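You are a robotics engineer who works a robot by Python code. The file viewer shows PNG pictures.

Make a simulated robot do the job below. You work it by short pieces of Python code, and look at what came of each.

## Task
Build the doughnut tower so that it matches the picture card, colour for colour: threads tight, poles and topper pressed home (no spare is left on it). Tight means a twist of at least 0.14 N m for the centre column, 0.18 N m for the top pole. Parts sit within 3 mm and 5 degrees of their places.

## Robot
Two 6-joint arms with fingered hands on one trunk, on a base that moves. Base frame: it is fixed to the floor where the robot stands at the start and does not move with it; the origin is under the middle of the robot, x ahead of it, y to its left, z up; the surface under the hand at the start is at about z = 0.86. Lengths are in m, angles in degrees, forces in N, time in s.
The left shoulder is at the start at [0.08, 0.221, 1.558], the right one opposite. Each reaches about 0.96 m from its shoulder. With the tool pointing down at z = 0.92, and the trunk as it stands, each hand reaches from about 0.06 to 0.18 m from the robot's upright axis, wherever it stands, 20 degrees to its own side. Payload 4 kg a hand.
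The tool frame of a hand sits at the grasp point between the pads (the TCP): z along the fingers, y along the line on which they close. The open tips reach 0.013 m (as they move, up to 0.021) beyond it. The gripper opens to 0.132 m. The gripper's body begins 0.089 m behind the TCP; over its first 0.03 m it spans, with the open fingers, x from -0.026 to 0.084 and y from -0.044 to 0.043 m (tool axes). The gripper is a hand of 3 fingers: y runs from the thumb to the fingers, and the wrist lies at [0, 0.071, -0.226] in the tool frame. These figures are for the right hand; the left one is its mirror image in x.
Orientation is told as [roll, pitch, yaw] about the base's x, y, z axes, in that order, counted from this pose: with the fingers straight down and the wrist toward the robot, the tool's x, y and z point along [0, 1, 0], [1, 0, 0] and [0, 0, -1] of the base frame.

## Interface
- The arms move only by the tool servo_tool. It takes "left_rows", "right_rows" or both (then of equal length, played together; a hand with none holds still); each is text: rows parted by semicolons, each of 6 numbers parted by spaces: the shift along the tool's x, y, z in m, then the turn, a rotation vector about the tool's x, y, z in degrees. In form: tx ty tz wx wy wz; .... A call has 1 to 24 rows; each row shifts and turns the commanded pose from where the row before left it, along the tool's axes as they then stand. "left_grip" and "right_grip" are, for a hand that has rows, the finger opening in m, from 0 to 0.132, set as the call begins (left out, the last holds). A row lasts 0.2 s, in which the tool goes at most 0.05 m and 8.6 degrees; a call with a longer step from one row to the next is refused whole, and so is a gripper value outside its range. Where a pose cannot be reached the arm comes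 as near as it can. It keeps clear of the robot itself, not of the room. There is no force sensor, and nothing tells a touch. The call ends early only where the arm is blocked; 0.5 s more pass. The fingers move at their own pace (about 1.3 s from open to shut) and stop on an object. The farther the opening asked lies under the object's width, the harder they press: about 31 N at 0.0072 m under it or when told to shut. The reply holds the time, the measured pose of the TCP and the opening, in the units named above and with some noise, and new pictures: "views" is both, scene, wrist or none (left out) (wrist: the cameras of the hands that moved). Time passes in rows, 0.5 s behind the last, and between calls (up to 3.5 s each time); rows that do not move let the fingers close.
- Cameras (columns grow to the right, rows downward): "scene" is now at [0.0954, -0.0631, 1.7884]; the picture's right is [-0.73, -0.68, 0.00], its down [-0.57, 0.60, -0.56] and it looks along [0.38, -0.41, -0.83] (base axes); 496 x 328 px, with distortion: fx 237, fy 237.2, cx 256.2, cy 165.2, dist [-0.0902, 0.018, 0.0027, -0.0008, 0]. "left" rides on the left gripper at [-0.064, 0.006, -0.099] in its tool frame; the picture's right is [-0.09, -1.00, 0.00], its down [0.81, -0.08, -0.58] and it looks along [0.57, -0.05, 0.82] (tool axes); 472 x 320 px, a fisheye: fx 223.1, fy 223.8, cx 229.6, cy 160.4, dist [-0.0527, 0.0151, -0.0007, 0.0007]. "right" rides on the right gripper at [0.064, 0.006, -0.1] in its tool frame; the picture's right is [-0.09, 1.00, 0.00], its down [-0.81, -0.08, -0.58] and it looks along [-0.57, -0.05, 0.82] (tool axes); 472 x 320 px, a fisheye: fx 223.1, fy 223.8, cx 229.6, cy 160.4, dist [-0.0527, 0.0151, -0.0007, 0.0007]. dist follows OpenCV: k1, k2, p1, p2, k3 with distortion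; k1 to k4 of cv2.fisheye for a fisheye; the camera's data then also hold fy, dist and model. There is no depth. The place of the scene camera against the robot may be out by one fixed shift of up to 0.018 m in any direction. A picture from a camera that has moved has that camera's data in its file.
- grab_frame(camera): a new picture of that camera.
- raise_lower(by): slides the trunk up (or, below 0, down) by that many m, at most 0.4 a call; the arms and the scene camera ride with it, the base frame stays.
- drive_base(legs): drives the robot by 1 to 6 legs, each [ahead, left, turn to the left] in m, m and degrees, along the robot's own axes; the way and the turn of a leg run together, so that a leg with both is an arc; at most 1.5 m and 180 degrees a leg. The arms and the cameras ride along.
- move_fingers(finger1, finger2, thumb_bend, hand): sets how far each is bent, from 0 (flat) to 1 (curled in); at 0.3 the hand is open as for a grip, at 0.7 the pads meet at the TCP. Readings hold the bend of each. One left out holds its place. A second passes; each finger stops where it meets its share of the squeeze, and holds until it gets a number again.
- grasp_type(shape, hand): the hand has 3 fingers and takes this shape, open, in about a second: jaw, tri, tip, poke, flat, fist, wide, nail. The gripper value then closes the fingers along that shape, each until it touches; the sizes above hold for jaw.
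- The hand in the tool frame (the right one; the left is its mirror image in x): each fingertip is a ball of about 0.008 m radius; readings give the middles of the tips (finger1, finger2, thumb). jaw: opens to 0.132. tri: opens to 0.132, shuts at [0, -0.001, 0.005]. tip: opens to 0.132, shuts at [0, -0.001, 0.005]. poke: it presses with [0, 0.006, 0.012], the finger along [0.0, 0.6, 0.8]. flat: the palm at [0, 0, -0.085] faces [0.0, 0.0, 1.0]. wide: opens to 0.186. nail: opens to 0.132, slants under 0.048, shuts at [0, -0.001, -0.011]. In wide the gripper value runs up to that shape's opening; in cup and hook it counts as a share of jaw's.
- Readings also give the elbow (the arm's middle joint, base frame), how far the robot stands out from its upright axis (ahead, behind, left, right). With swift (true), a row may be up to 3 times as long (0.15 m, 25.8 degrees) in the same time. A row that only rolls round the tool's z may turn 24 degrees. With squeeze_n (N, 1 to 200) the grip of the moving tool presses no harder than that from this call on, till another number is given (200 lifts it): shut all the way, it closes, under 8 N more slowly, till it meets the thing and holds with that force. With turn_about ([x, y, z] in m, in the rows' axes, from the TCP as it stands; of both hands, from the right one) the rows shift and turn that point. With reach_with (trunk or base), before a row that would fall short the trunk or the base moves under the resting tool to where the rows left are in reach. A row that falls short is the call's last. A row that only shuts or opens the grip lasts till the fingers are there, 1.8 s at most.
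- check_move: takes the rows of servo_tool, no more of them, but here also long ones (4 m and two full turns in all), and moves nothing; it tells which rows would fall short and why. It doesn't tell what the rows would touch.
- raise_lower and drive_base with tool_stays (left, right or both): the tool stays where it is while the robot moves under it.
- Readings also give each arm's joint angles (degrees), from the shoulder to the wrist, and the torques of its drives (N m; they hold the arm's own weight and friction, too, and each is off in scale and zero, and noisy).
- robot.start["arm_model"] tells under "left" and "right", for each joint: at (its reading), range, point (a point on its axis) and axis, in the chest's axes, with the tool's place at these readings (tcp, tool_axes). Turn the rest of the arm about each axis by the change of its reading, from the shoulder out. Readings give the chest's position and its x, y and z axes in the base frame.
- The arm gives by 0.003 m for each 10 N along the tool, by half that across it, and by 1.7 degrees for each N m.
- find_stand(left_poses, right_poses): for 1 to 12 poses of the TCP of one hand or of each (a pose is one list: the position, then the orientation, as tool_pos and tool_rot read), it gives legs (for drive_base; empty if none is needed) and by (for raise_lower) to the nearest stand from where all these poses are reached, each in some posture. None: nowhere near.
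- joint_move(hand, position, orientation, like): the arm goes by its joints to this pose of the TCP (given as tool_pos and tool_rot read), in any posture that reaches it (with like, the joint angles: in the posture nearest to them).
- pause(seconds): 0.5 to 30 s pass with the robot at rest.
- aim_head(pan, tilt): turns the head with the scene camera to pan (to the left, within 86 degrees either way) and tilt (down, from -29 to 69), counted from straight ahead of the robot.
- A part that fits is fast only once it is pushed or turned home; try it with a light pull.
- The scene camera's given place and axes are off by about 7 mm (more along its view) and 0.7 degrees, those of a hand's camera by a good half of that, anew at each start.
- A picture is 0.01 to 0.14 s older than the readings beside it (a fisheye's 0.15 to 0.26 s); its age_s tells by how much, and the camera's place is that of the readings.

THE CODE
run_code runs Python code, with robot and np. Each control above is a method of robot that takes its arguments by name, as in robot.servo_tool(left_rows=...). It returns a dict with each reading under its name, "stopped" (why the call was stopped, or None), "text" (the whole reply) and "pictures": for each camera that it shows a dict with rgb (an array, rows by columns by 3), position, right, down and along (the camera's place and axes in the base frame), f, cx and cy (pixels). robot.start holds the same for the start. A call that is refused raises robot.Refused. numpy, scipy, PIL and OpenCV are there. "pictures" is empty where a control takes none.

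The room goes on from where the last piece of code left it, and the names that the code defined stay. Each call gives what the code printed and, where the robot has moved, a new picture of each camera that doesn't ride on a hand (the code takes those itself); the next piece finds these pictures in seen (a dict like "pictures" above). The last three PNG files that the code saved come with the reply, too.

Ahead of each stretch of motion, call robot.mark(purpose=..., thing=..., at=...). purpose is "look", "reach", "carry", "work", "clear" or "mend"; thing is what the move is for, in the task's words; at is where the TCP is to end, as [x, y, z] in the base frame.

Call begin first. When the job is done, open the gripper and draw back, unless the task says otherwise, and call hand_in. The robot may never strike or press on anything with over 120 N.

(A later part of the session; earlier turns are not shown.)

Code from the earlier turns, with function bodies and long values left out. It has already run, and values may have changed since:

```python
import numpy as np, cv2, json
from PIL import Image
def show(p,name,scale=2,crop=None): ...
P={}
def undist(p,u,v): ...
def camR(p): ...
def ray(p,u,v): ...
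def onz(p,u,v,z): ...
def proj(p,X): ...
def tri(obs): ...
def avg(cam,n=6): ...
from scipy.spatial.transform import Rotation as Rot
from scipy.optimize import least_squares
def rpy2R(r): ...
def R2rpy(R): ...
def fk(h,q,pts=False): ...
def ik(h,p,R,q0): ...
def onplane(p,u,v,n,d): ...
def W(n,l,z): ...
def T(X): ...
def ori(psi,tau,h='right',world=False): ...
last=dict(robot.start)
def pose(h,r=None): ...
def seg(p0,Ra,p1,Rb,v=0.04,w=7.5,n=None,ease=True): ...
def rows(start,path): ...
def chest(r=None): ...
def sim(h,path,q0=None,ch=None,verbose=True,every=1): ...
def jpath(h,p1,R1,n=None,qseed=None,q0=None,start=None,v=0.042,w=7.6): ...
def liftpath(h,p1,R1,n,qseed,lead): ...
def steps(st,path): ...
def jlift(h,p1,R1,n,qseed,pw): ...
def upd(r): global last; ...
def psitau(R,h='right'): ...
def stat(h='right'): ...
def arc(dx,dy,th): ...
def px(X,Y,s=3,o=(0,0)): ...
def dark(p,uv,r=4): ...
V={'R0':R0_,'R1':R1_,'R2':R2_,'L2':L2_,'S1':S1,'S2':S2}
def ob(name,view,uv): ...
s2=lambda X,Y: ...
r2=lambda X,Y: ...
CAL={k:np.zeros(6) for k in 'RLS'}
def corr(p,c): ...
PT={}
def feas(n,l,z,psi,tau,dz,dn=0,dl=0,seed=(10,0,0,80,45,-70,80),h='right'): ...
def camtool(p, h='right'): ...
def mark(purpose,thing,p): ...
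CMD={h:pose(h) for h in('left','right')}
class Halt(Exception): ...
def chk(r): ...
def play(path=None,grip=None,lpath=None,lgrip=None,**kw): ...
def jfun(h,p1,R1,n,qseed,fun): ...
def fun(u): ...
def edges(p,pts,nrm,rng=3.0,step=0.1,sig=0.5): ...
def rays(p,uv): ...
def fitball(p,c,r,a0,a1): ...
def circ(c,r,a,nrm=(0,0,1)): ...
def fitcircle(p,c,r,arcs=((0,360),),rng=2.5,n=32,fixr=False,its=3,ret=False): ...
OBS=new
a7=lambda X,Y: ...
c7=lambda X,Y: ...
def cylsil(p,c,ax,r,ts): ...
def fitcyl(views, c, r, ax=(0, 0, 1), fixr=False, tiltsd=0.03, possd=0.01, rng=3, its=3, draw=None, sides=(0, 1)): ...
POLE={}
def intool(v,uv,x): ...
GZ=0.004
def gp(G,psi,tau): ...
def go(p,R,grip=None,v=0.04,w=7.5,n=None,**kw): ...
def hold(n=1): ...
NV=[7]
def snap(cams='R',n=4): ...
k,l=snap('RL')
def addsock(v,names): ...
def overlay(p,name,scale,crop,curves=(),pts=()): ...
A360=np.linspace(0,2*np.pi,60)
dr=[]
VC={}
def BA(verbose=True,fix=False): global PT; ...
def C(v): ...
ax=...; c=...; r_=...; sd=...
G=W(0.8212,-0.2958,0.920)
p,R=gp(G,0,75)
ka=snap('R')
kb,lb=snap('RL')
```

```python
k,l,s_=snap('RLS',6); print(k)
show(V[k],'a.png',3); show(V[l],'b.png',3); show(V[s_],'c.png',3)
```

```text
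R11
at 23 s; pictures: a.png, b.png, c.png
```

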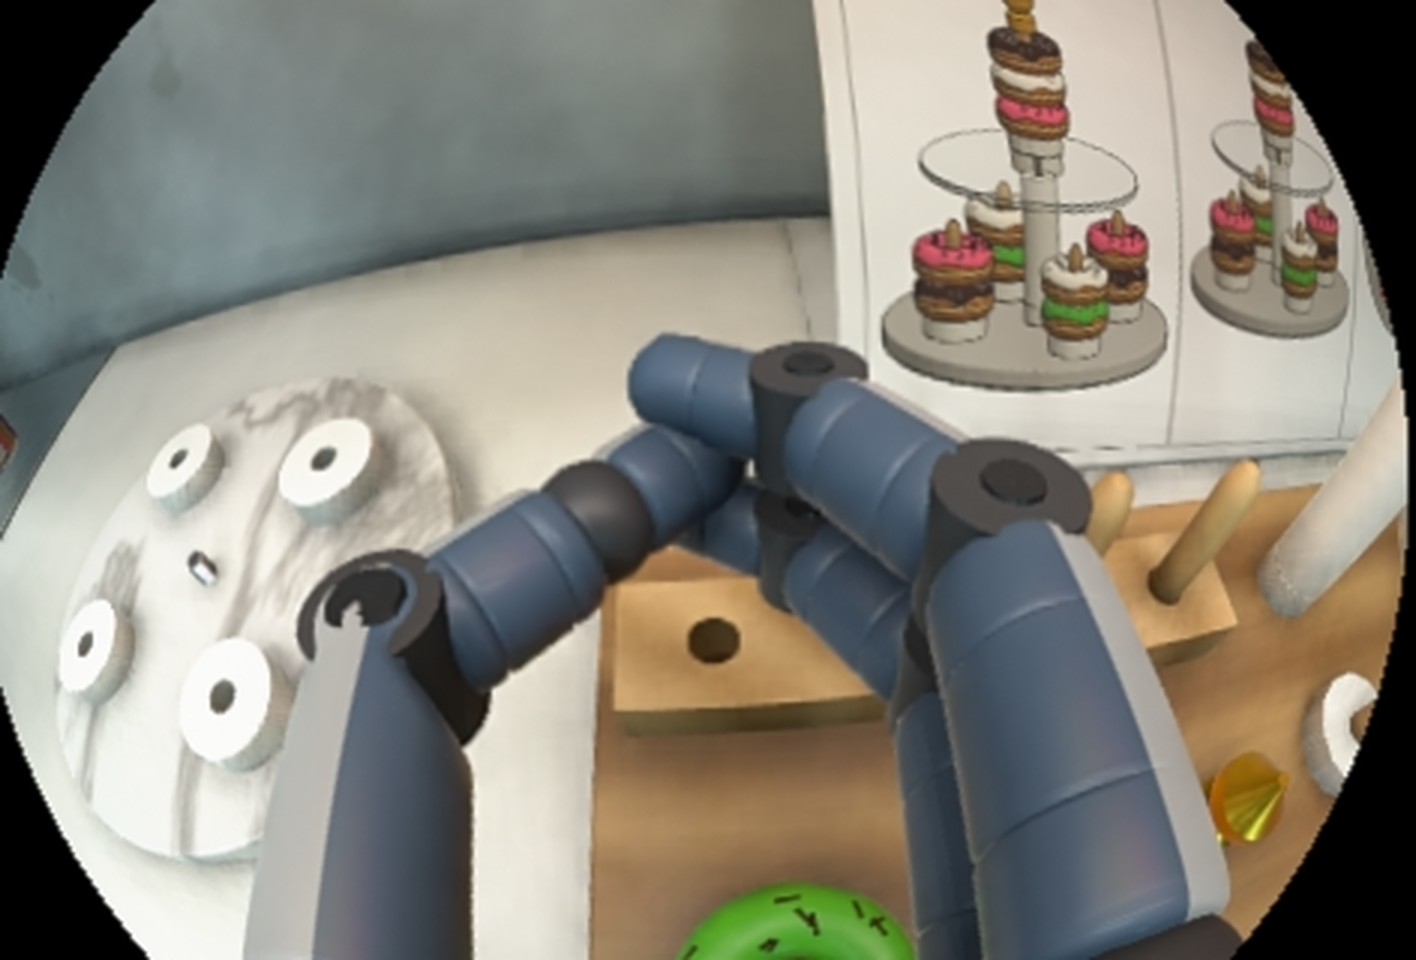

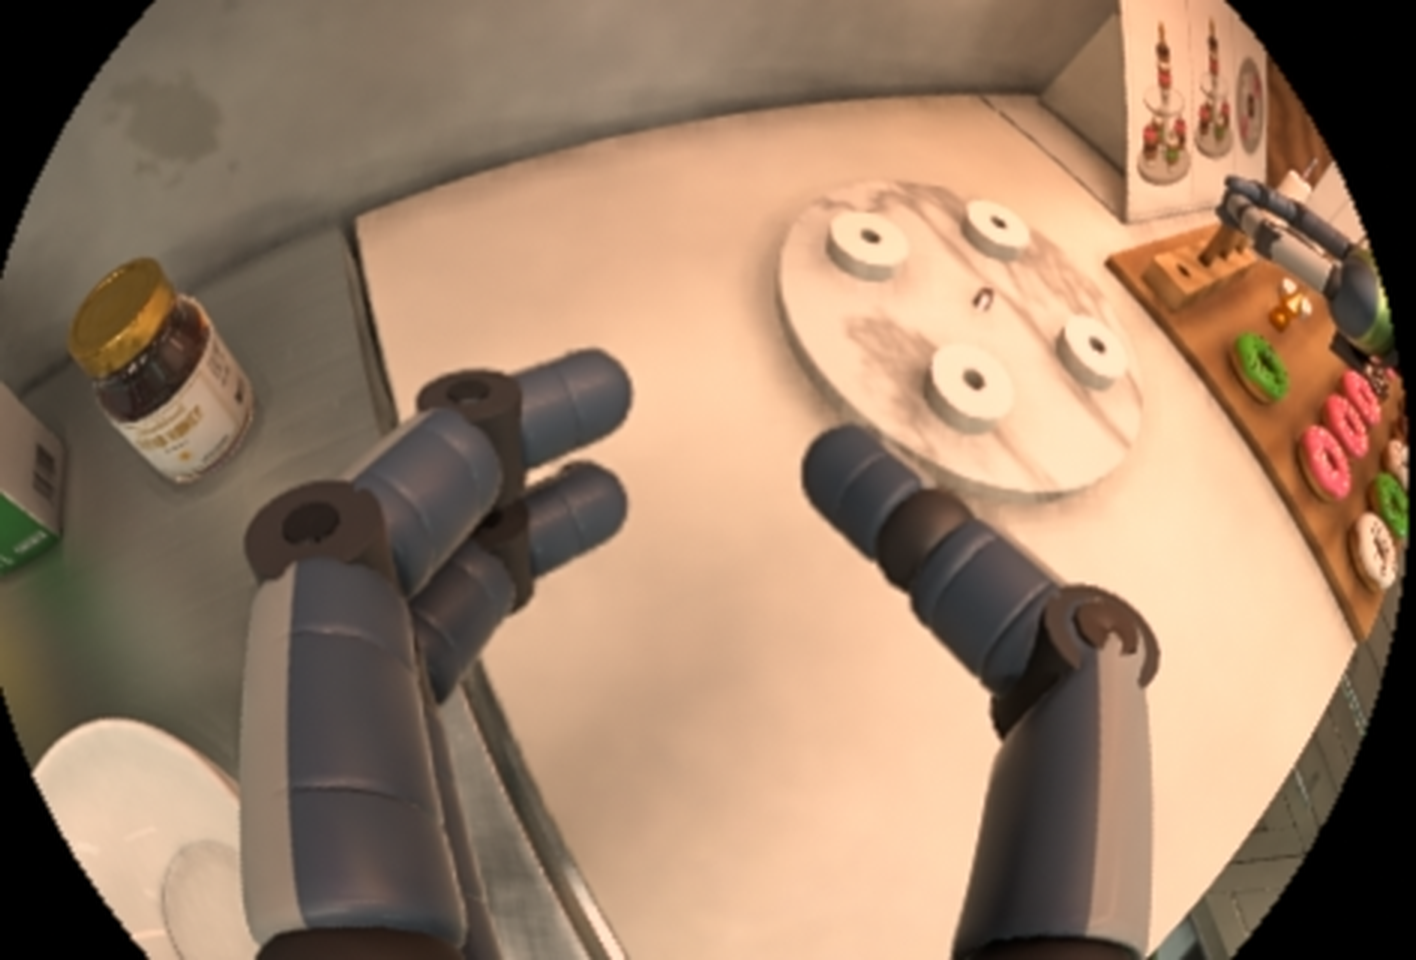

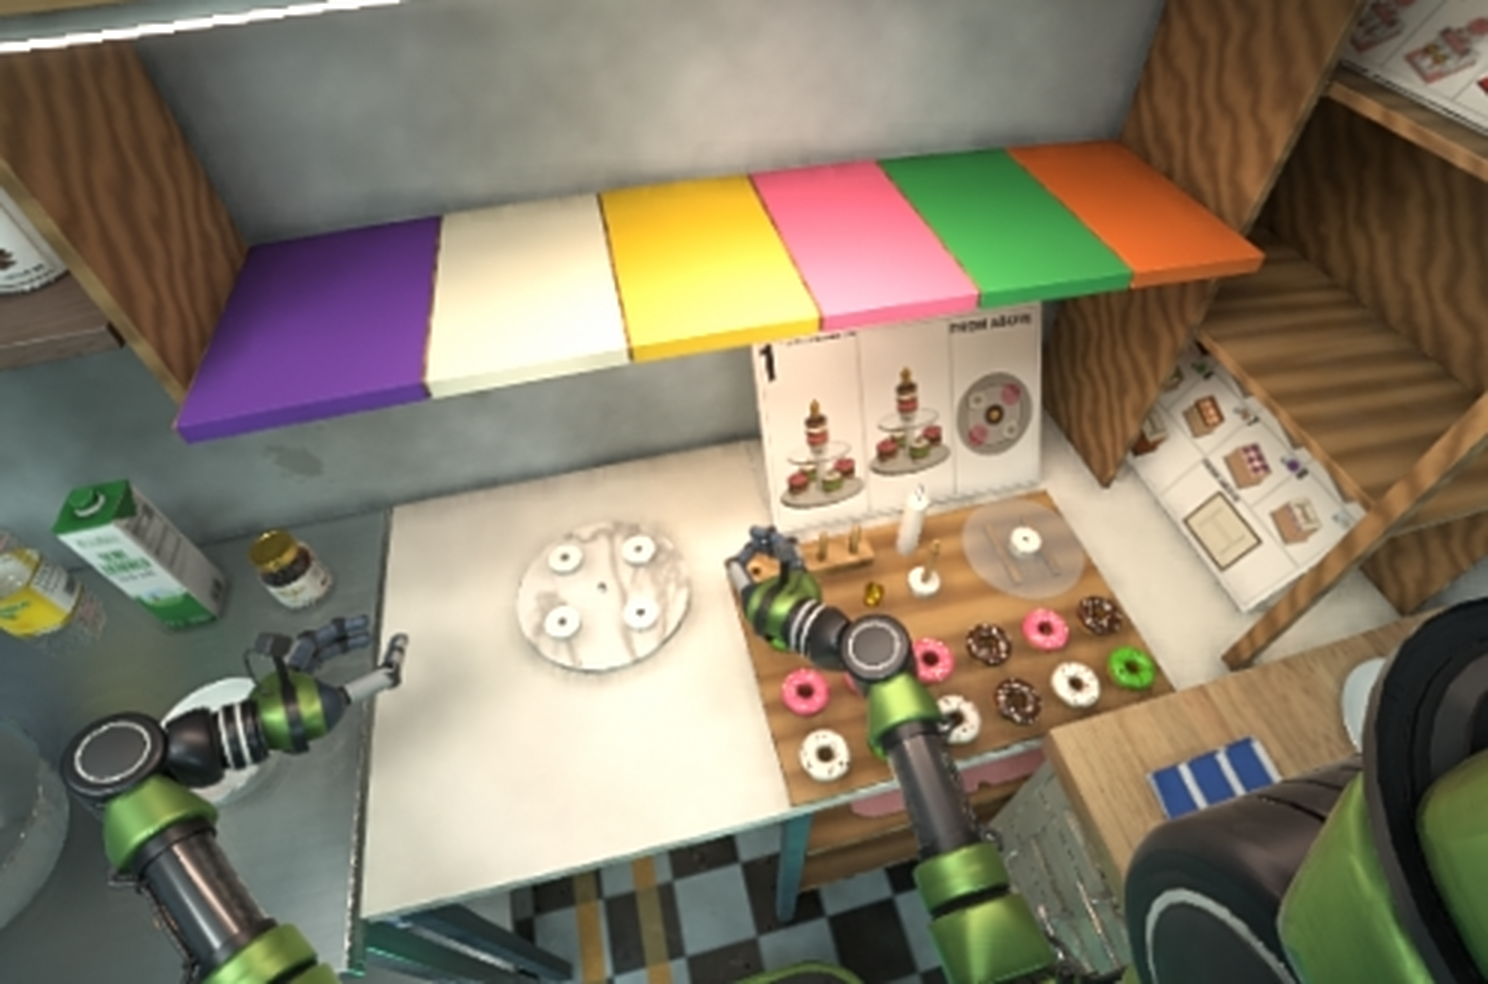

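```python
def diffim(a,b):
    A=np.asarray(a['rgb'],np.float32);B=np.asarray(b['rgb'],np.float32)
    w=np.eye(2,3,dtype=np.float32)
    try: _,w=cv2.findTransformECC(B.mean(2),A.mean(2),w,cv2.MOTION_AFFINE)
    except Exception as e: print(e)
    A=cv2.warpAffine(A,w,(B.shape[1],B.shape[0]),flags=cv2.INTER_LINEAR+cv2.WARP_INVERSE_MAP)
    A*=B.mean()/A.mean()
    return np.clip(128+3*(B-A),0,255)
show(diffim(V['S7'],V['S11']),'a.png',3)
show(V['S11'],'b.png',8,(225,160,400,300))
show(V['L11'],'c.png',8,(350,40,472,220))
```

```text
at 23 s; pictures: a.png, b.png, c.png
```

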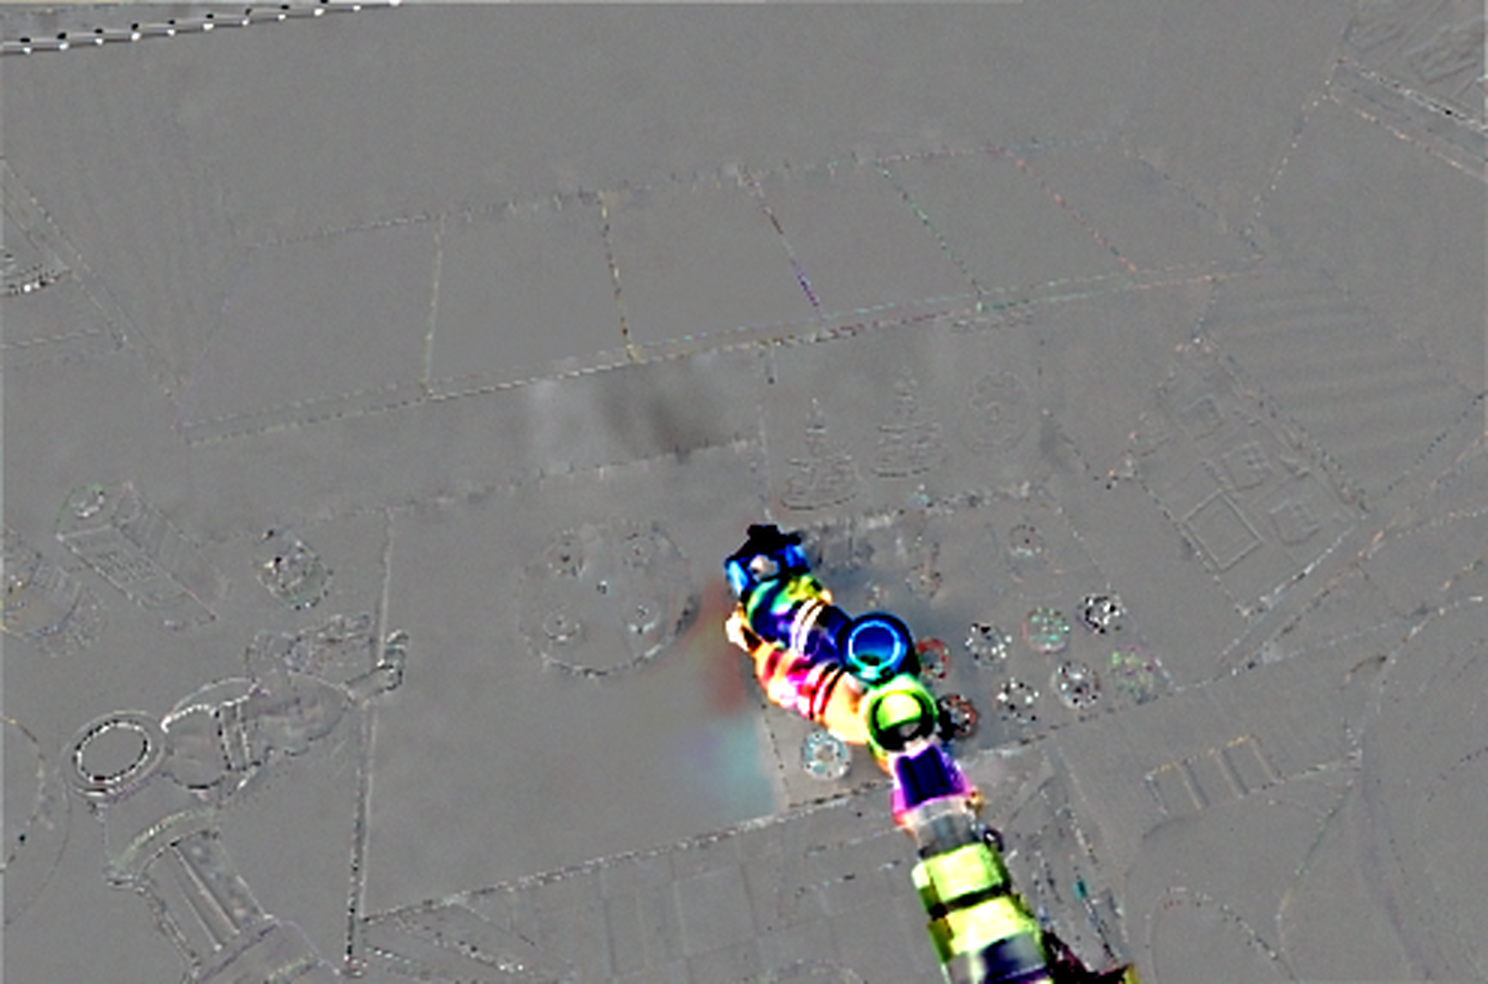

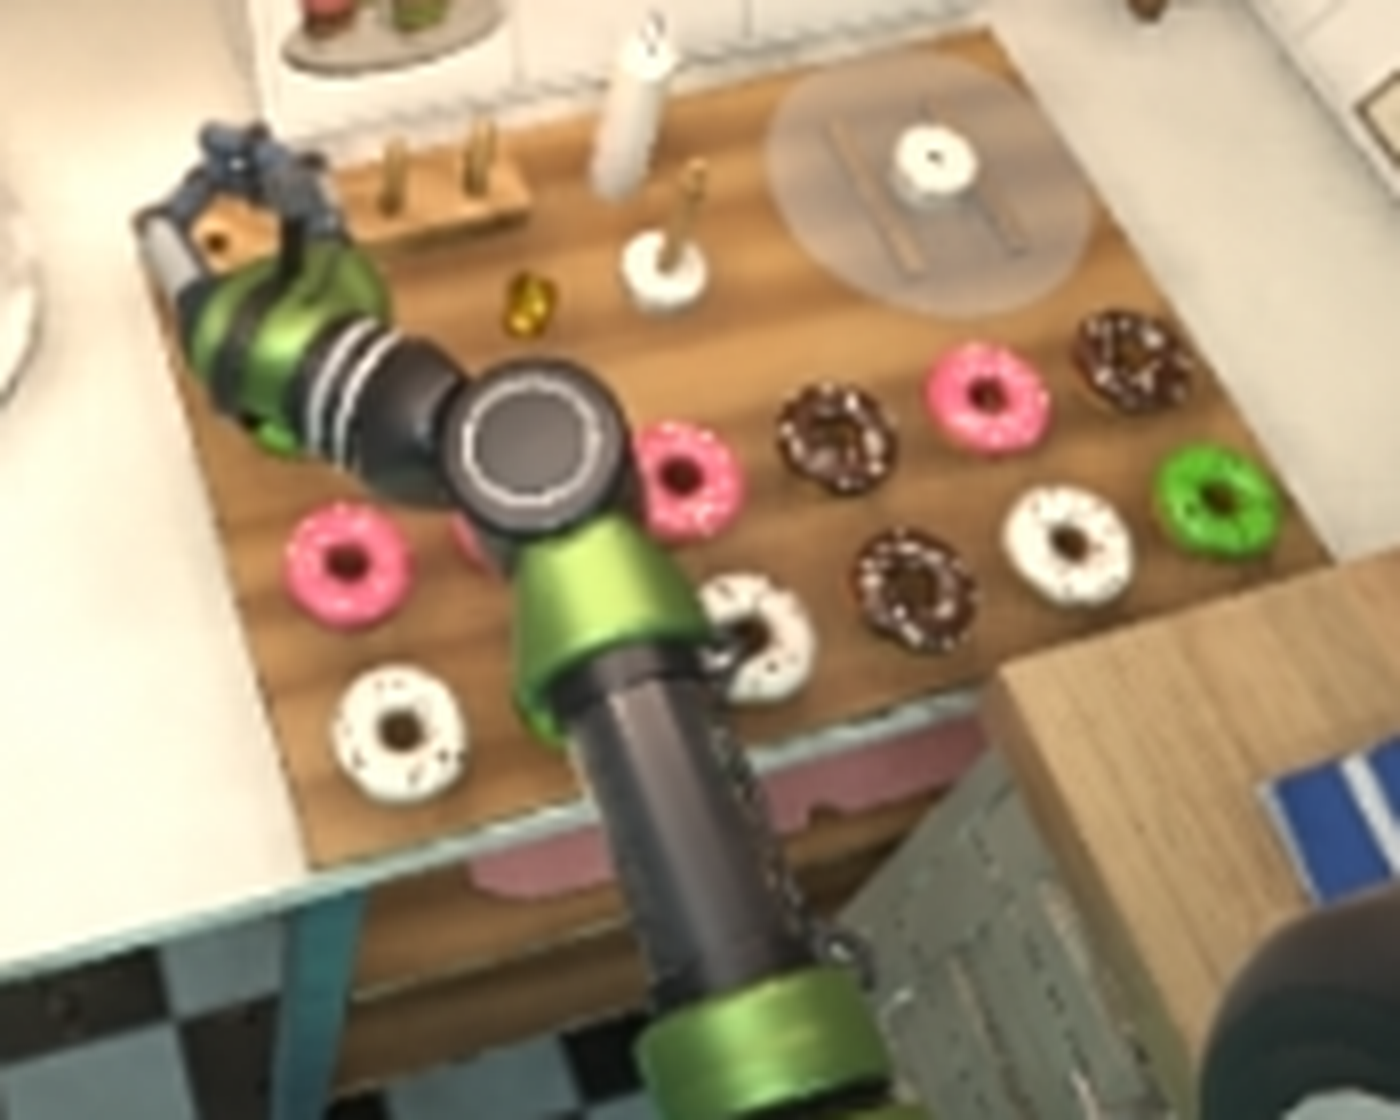

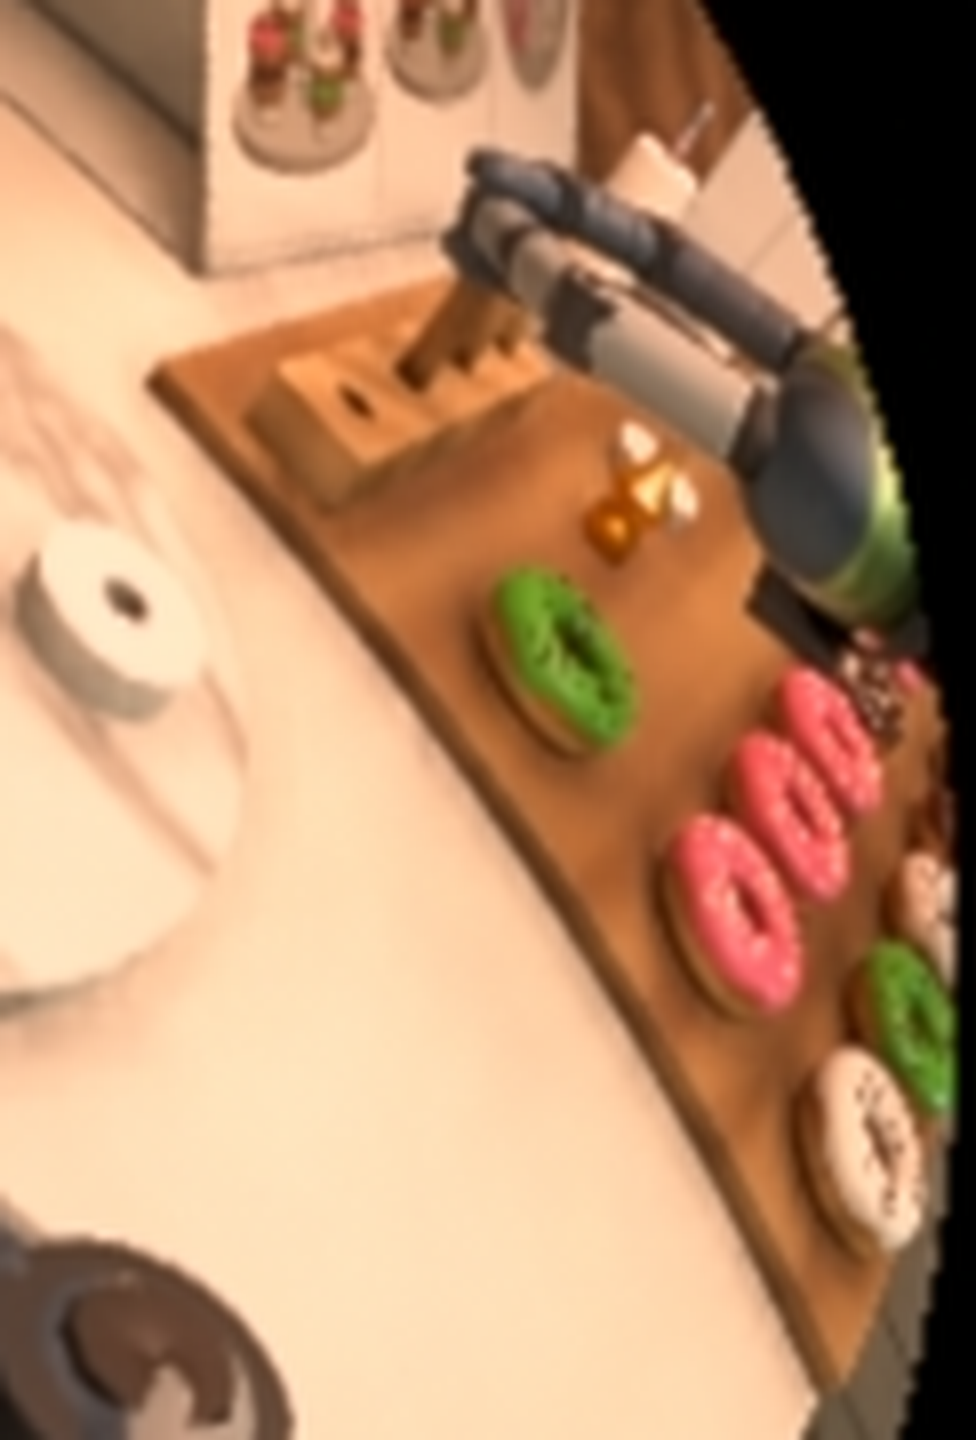

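```python
def d2(a,b,g=6): return np.clip(128+g*(np.asarray(a['rgb'],float)-np.asarray(b['rgb'],float)),0,255)
show(d2(V['R10'],V['R11']),'a.png',3); show(d2(V['L10'],V['L11']),'b.png',3); show(V['R9'],'c.png',3)
```

```text
at 23 s; pictures: a.png, b.png, c.png
```

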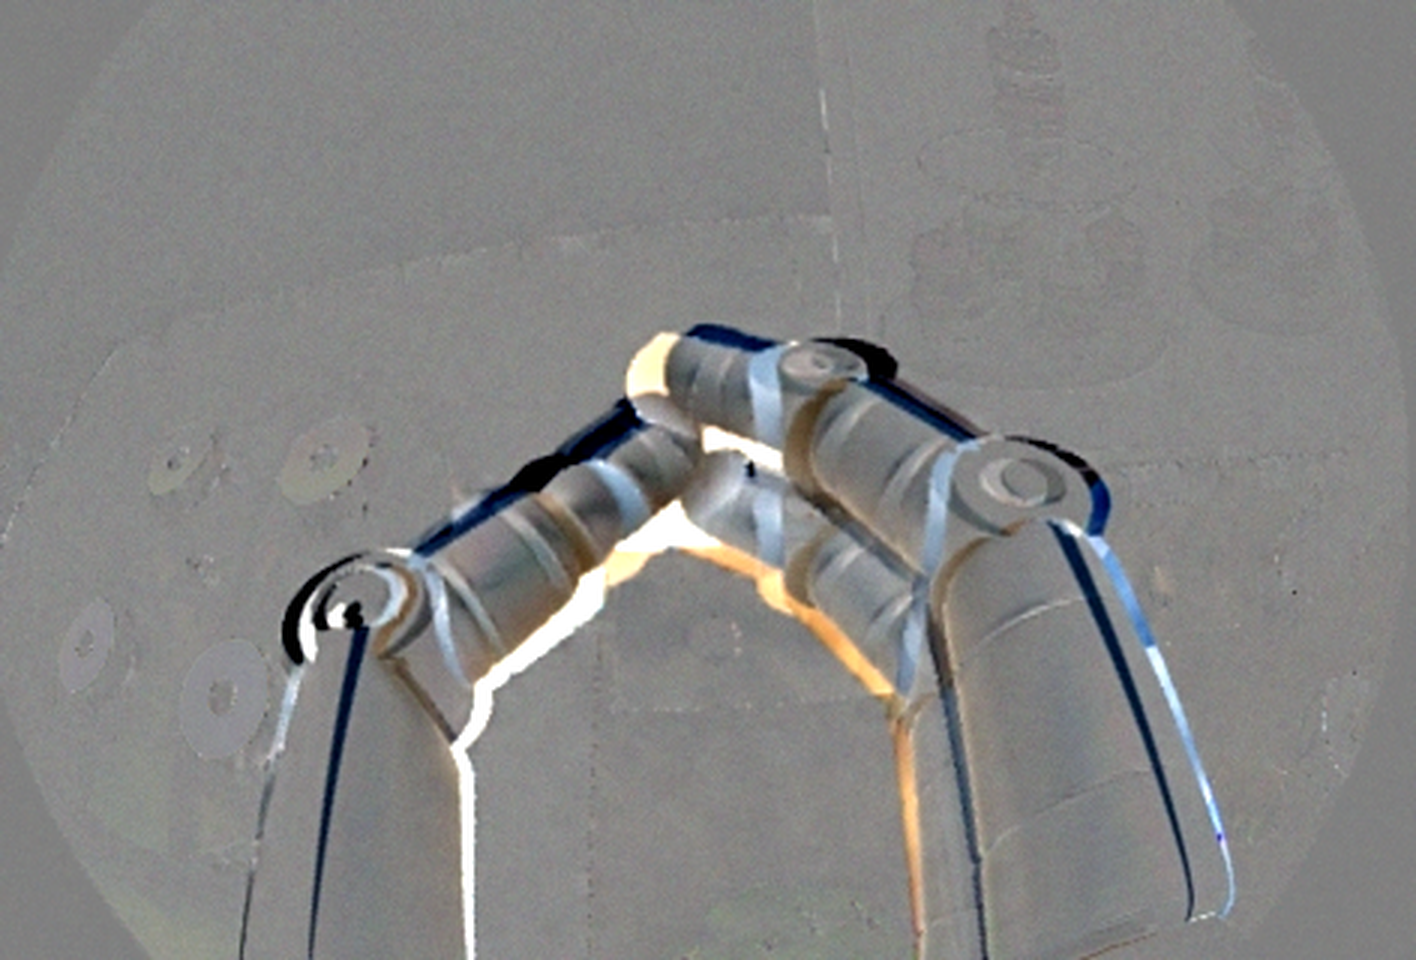

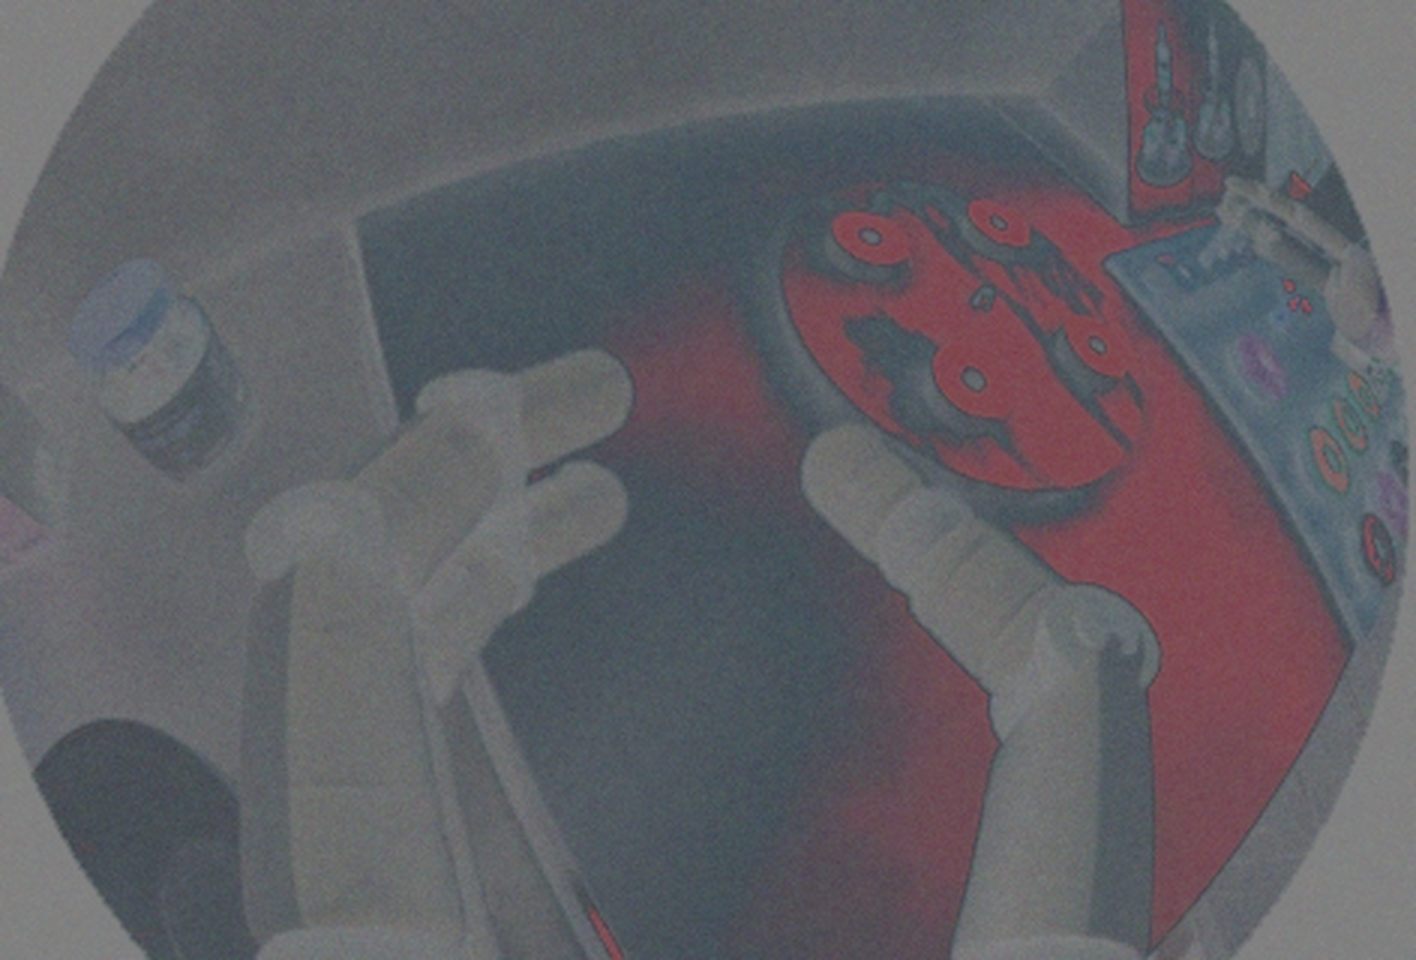

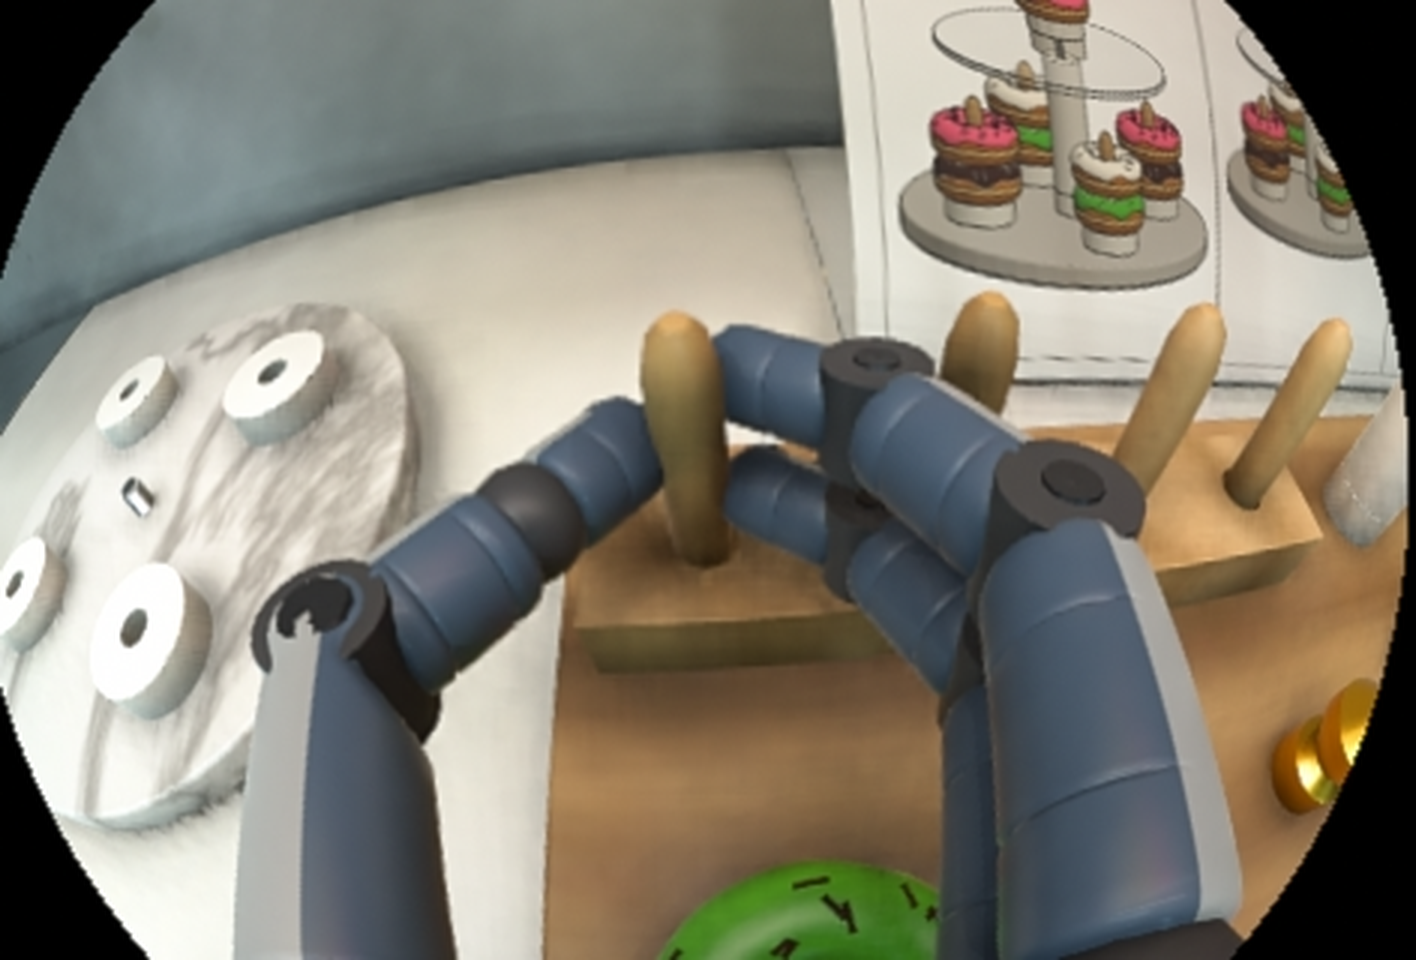

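```python
robot.mark(purpose='mend',thing='the pole that slipped out',at=[float(x) for x in CMD['right'][0]])
r=upd(robot.aim_head(pan=-5,tilt=69))
s_=snap('S',8); print(s_)
im=np.clip(255*(V[s_]['rgb']/255)**0.7,0,255)
show(im,'a.png',3); show(im,'b.png',6,(110,170,380,328))
```

```text
S12
at 24 s; pictures: scene, a.png, b.png
```

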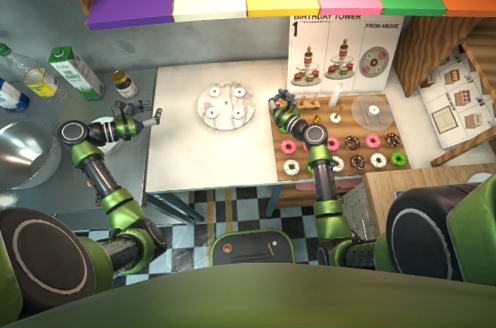

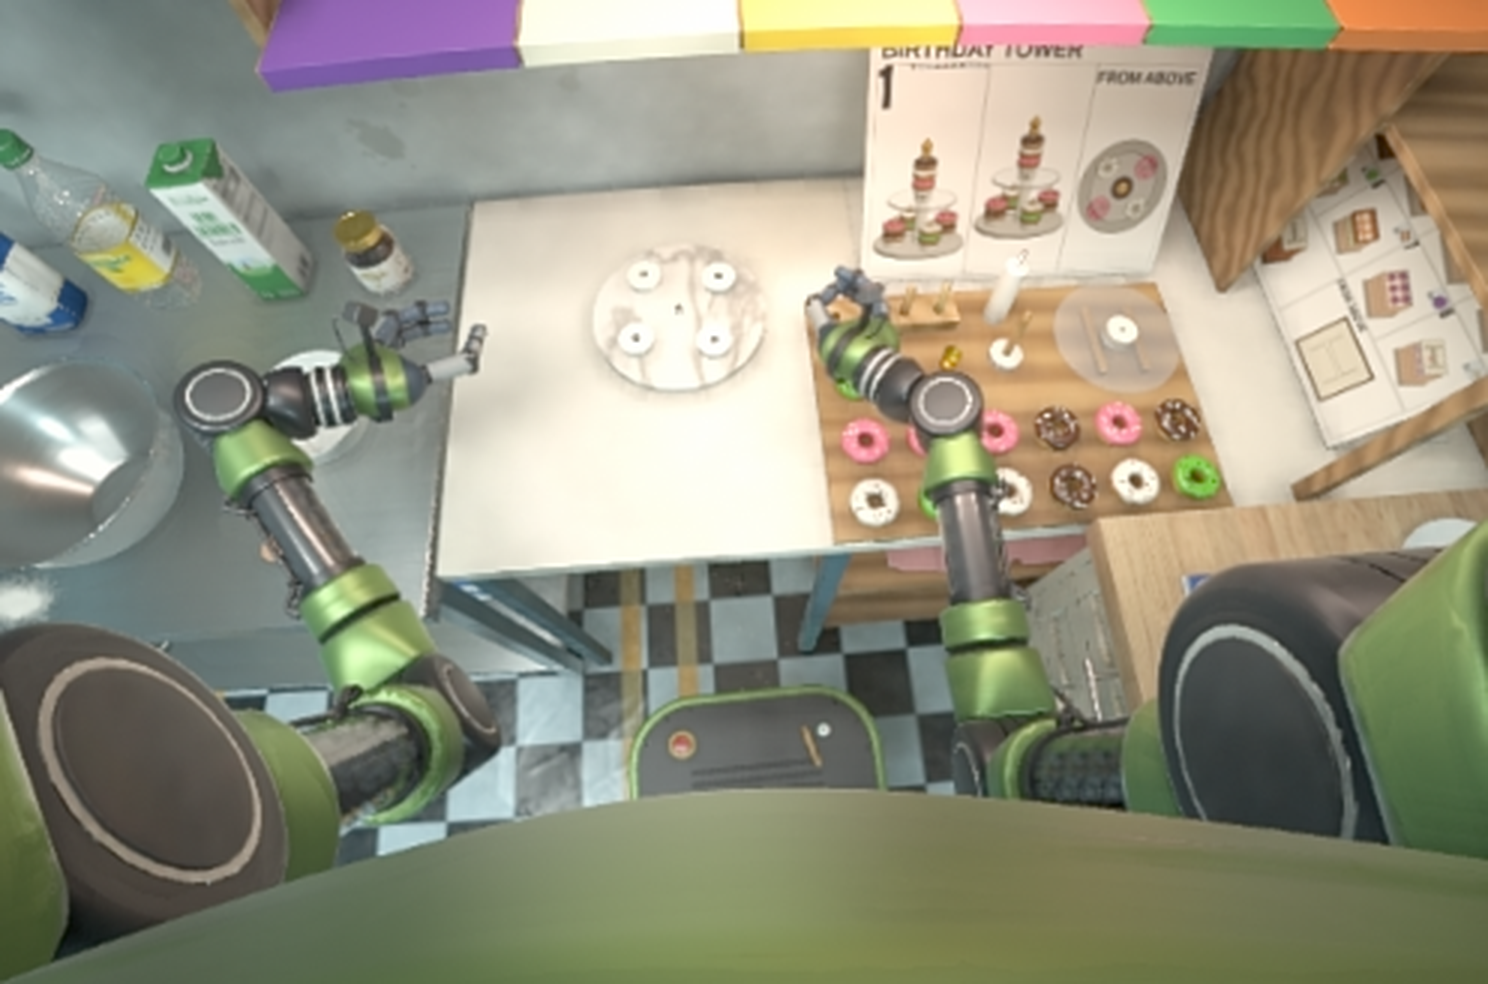

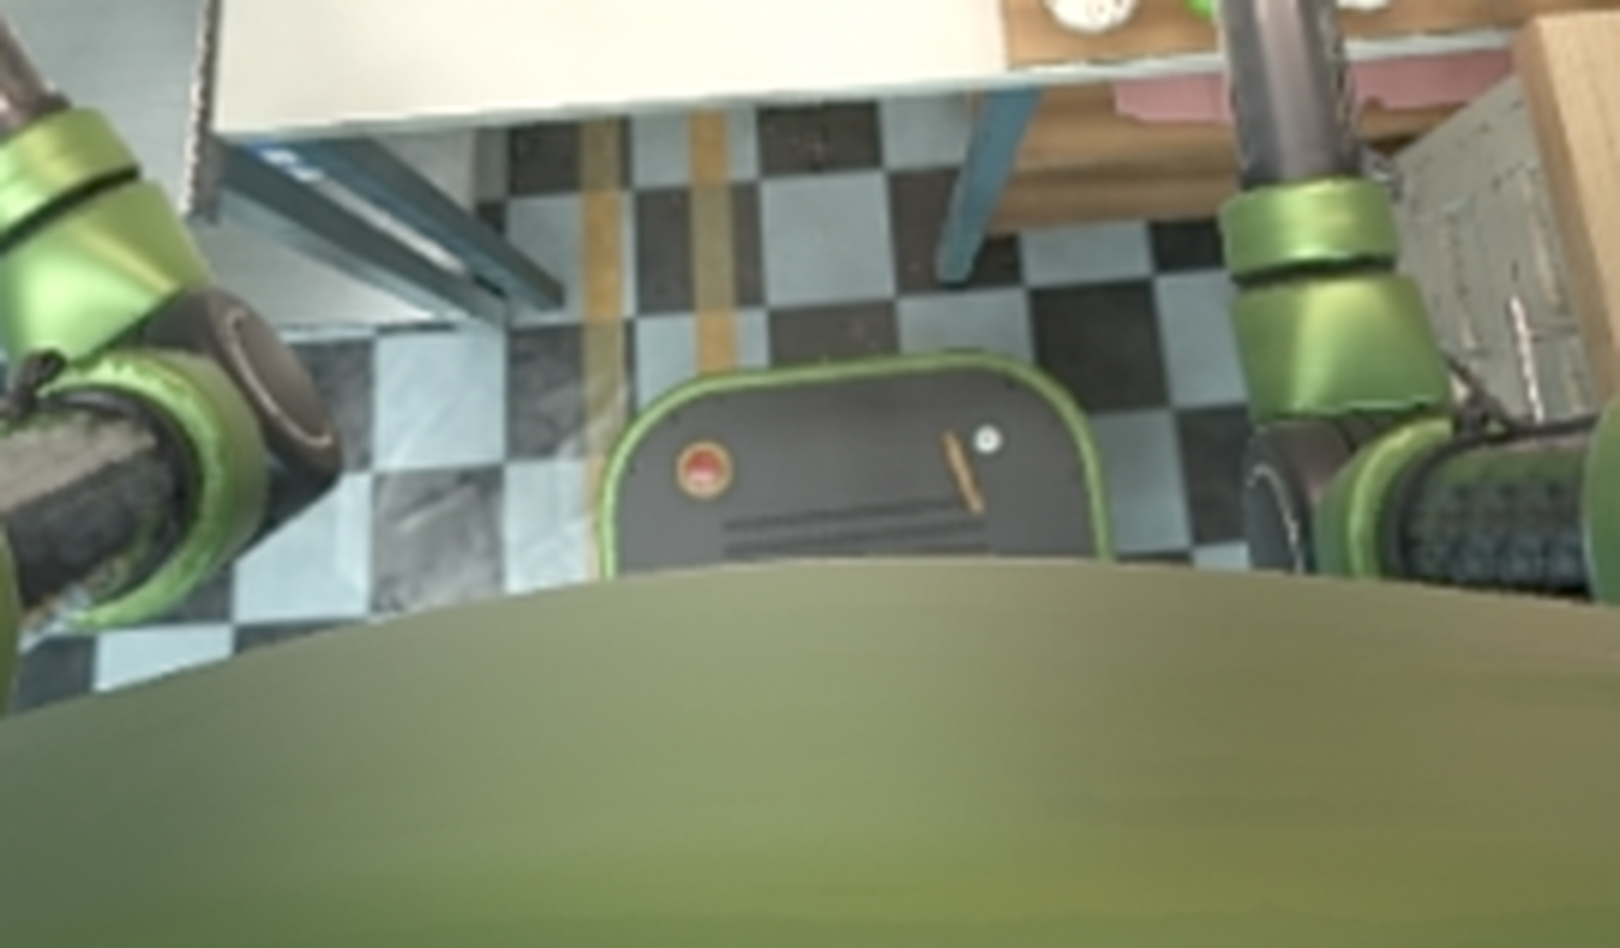

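```python
def torobot(p,xyh):
    q=dict(p); Rz=Rot.from_euler('z',xyh[2],degrees=True).as_matrix()
    q['position']=Rz.T@(p['position']-[xyh[0],xyh[1],0])
    for k in('right','down','along'): q[k]=Rz.T@p[k]
    return q
b0=[0,0,0]; b1=last['robot x, y, heading']; print(b1)
show(V['R0'],'a.png',6,(0,0,130,100)); show(P['left'],'b.png',6,(310,0,450,100)); show(V['S12'],'c.png',14,(250,225,300,270))
w,res=tri([(torobot(C('S1'),b0),*px(762,908)),(torobot(C('S12'),b1),*px(987,438,6,(110,170))),(torobot(C('R0'),b0),*px(321,127))]); print('white',w,res)
rr,res=tri([(torobot(C('S12'),b1),*px(703,468,6,(110,170))),(corr(P['left'],CAL['L']),*px(1057,131))]); print('red',rr,res)
ps=torobot(C('S12'),b1); print(ps['position'])
for z in (w[2],w[2]-0.01):
    e1=onz(ps,*px(948,432,6,(110,170)),z); e2=onz(ps,*px(980,514,6,(110,170)),z); print(e1,e2,np.linalg.norm(e1-e2))
    print('front',onz(ps,*px(850,362,6,(110,170)),z),'right',onz(ps,*px(1105,540,6,(110,170)),z),'left',onz(ps,*px(605,540,6,(110,170)),z))
pR=torobot(C('R0'),b0)
for uv in [(200,170),(180,10),(190,250),(135,205)]: print(uv,onz(pR,*px(*uv),w[2]))
```

```text
[0.1494, -0.1838, -14.4]
white [ 0.1544 -0.13    0.2641] [array([0.4, 0.2]), array([ 0.6, -0.4]), array([-0. , -1.1])]
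red [0.1532 0.1361 0.2584] [array([ 0.9, -0.3]), array([0.1, 1.3])]
[ 0.0948 -0.0194  1.6537]
[ 0.1618 -0.0905  0.2641] [ 0.086  -0.1116  0.2641] 0.07867950383194172
front [ 0.235  -0.0049  0.2641] right [ 0.0511 -0.2234  0.2641] left [0.0965 0.2343 0.2641]
[ 0.1623 -0.091   0.2541] [ 0.0859 -0.1123  0.2541] 0.07924573064866984
front [ 0.236  -0.0048  0.2541] right [ 0.0508 -0.2249  0.2541] left [0.0965 0.2362 0.2541]
(200, 170) [-0.0639 -0.126   0.2641]
(180, 10) [-0.0497  0.1197  0.2641]
(190, 250) [-0.125  -0.2339  0.2641]
(135, 205) [-0.2205 -0.13    0.2641]
at 24 s; pictures: a.png, b.png, c.png
```

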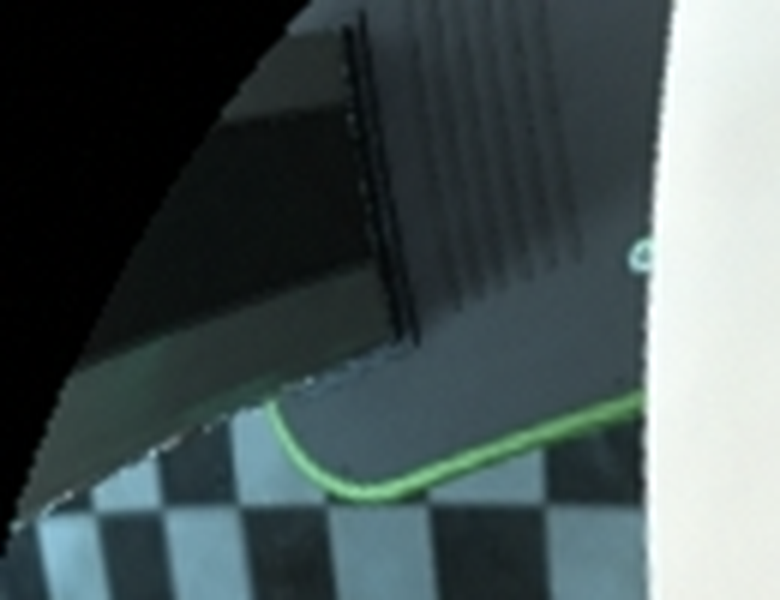

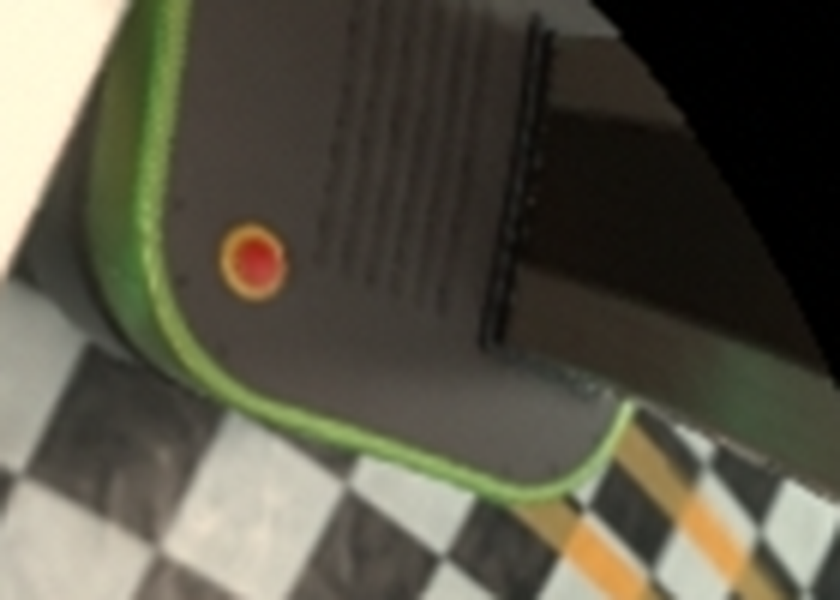

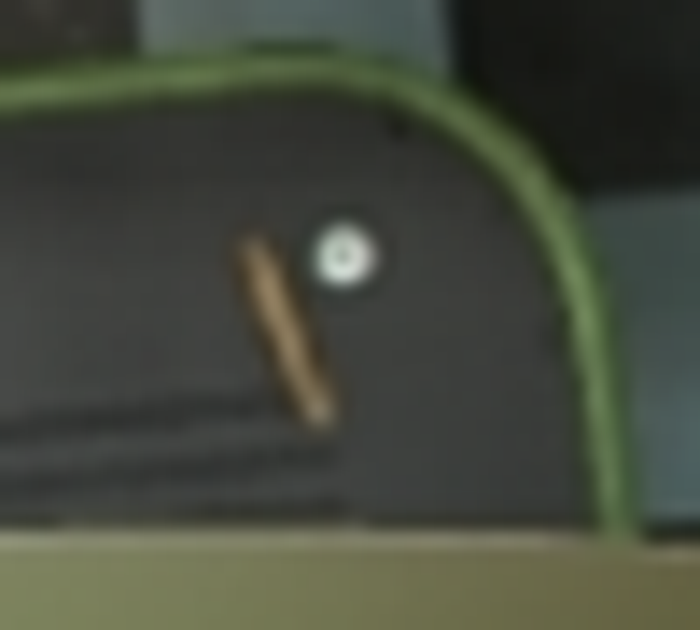

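```python
def RB(x,y,z,b=None):
    b=b or last['robot x, y, heading']; return Rot.from_euler('z',b[2],degrees=True).as_matrix()@np.array([x,y,z])+[b[0],b[1],0]
for z in (0.40,0.33,0.30,0.28,0.265):
    t=robot.check_move(right_rows=rows(CMD['right'],[(RB(.124,-.101,z),ori(15,0))]))['text']; print(z,t.split('\n')[0],'\n')
for z in (0.30,0.265):
    t=robot.check_move(right_rows=rows(CMD['right'],[(RB(.124,-.101,z),ori(15,-30))]))['text']; print('tilt',z,t.split('\n')[0],'\n')
pL=corr(P['left'],CAL['L'])
for n_,p_,uv in [('cloth',pL,(1290,600)),('cloth',pL,(1260,520)),('cup',pL,(866,750)),('paper',pL,(1235,470)),('chair',pL,(1005,705)),('chair2',pL,(1243,652)),('wall',pL,(1300,500)),('wall',pL,(1390,370)),('cab',C('R0'),(5,368)),('cab',C('R0'),(320,405)),('cab',C('R0'),(150,385)),('floor',C('R0'),(5,265))]:
    print(n_,T(onz(p_,*px(*uv),0)))
```

```text
0.4 right hand would fall short: row 1 (row 1: the arm is stretched; short by 0.13 m and 14.0 degrees; the last pose is in reach with the trunk moved by -0.15 m; with reach_with the robot looks for a place from which the rows are in reach) 

0.33 right hand would fall short: row 1 (row 1: the arm is stretched; short by 0.23 m and 22.0 degrees; the last pose is in reach with the trunk moved by -0.25 m; with reach_with the robot looks for a place from which the rows are in reach) 

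0.3 right hand would fall short: row 1 (row 1: the arm is stretched; short by 0.272 m and 24.0 degrees; the last pose is in reach with the trunk moved by -0.25 m; with reach_with the robot looks for a place from which the rows are in reach) 

0.28 right hand would fall short: row 1 (row 1: the arm is stretched; short by 0.299 m and 26.0 degrees; the last pose is in reach with the trunk moved by -0.3 m; with reach_with the robot looks for a place from which the rows are in reach) 

0.265 right hand would fall short: row 1 (row 1: the arm is stretched; short by 0.319 m and 28.0 degrees; no clear posture reaches the last pose from here; it does with the base 0.0 m ahead and 0.2 to the left and the trunk moved by -0.3; with reach_with the robot looks for a place from which the rows are in reach) 

tilt 0.3 right hand would fall short: row 1 (row 1: the arm is stretched; short by 0.269 m and 34.0 degrees; the last pose is in reach with the trunk moved by -0.3 m; with reach_with the robot looks for a place from which the rows are in reach) 

tilt 0.265 right hand would fall short: row 1 (row 1: the arm is stretched; short by 0.31 m and 38.0 degrees; no clear posture reaches the last pose from here; with reach_with the robot looks for a place from which the rows are in reach) 

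cloth [-1.8506  0.7704  0.    ]
cloth [-1.2591  0.5808  0.    ]
cup [-0.5133  1.7515  0.    ]
paper [-0.9796  0.5003  0.    ]
chair [-0.8415  1.4504  0.    ]
chair2 [-1.8376  1.0385  0.    ]
wall [-1.4019  0.4588  0.    ]
wall [-1.4674 -0.0533  0.    ]
cab [-1.2069 -0.6565  0.    ]
cab [-0.0032 -0.6663  0.    ]
cab [-0.5063 -0.6641  0.    ]
floor [-1.0604 -0.3512  0.    ]
at 24 s; pictures: scene
```

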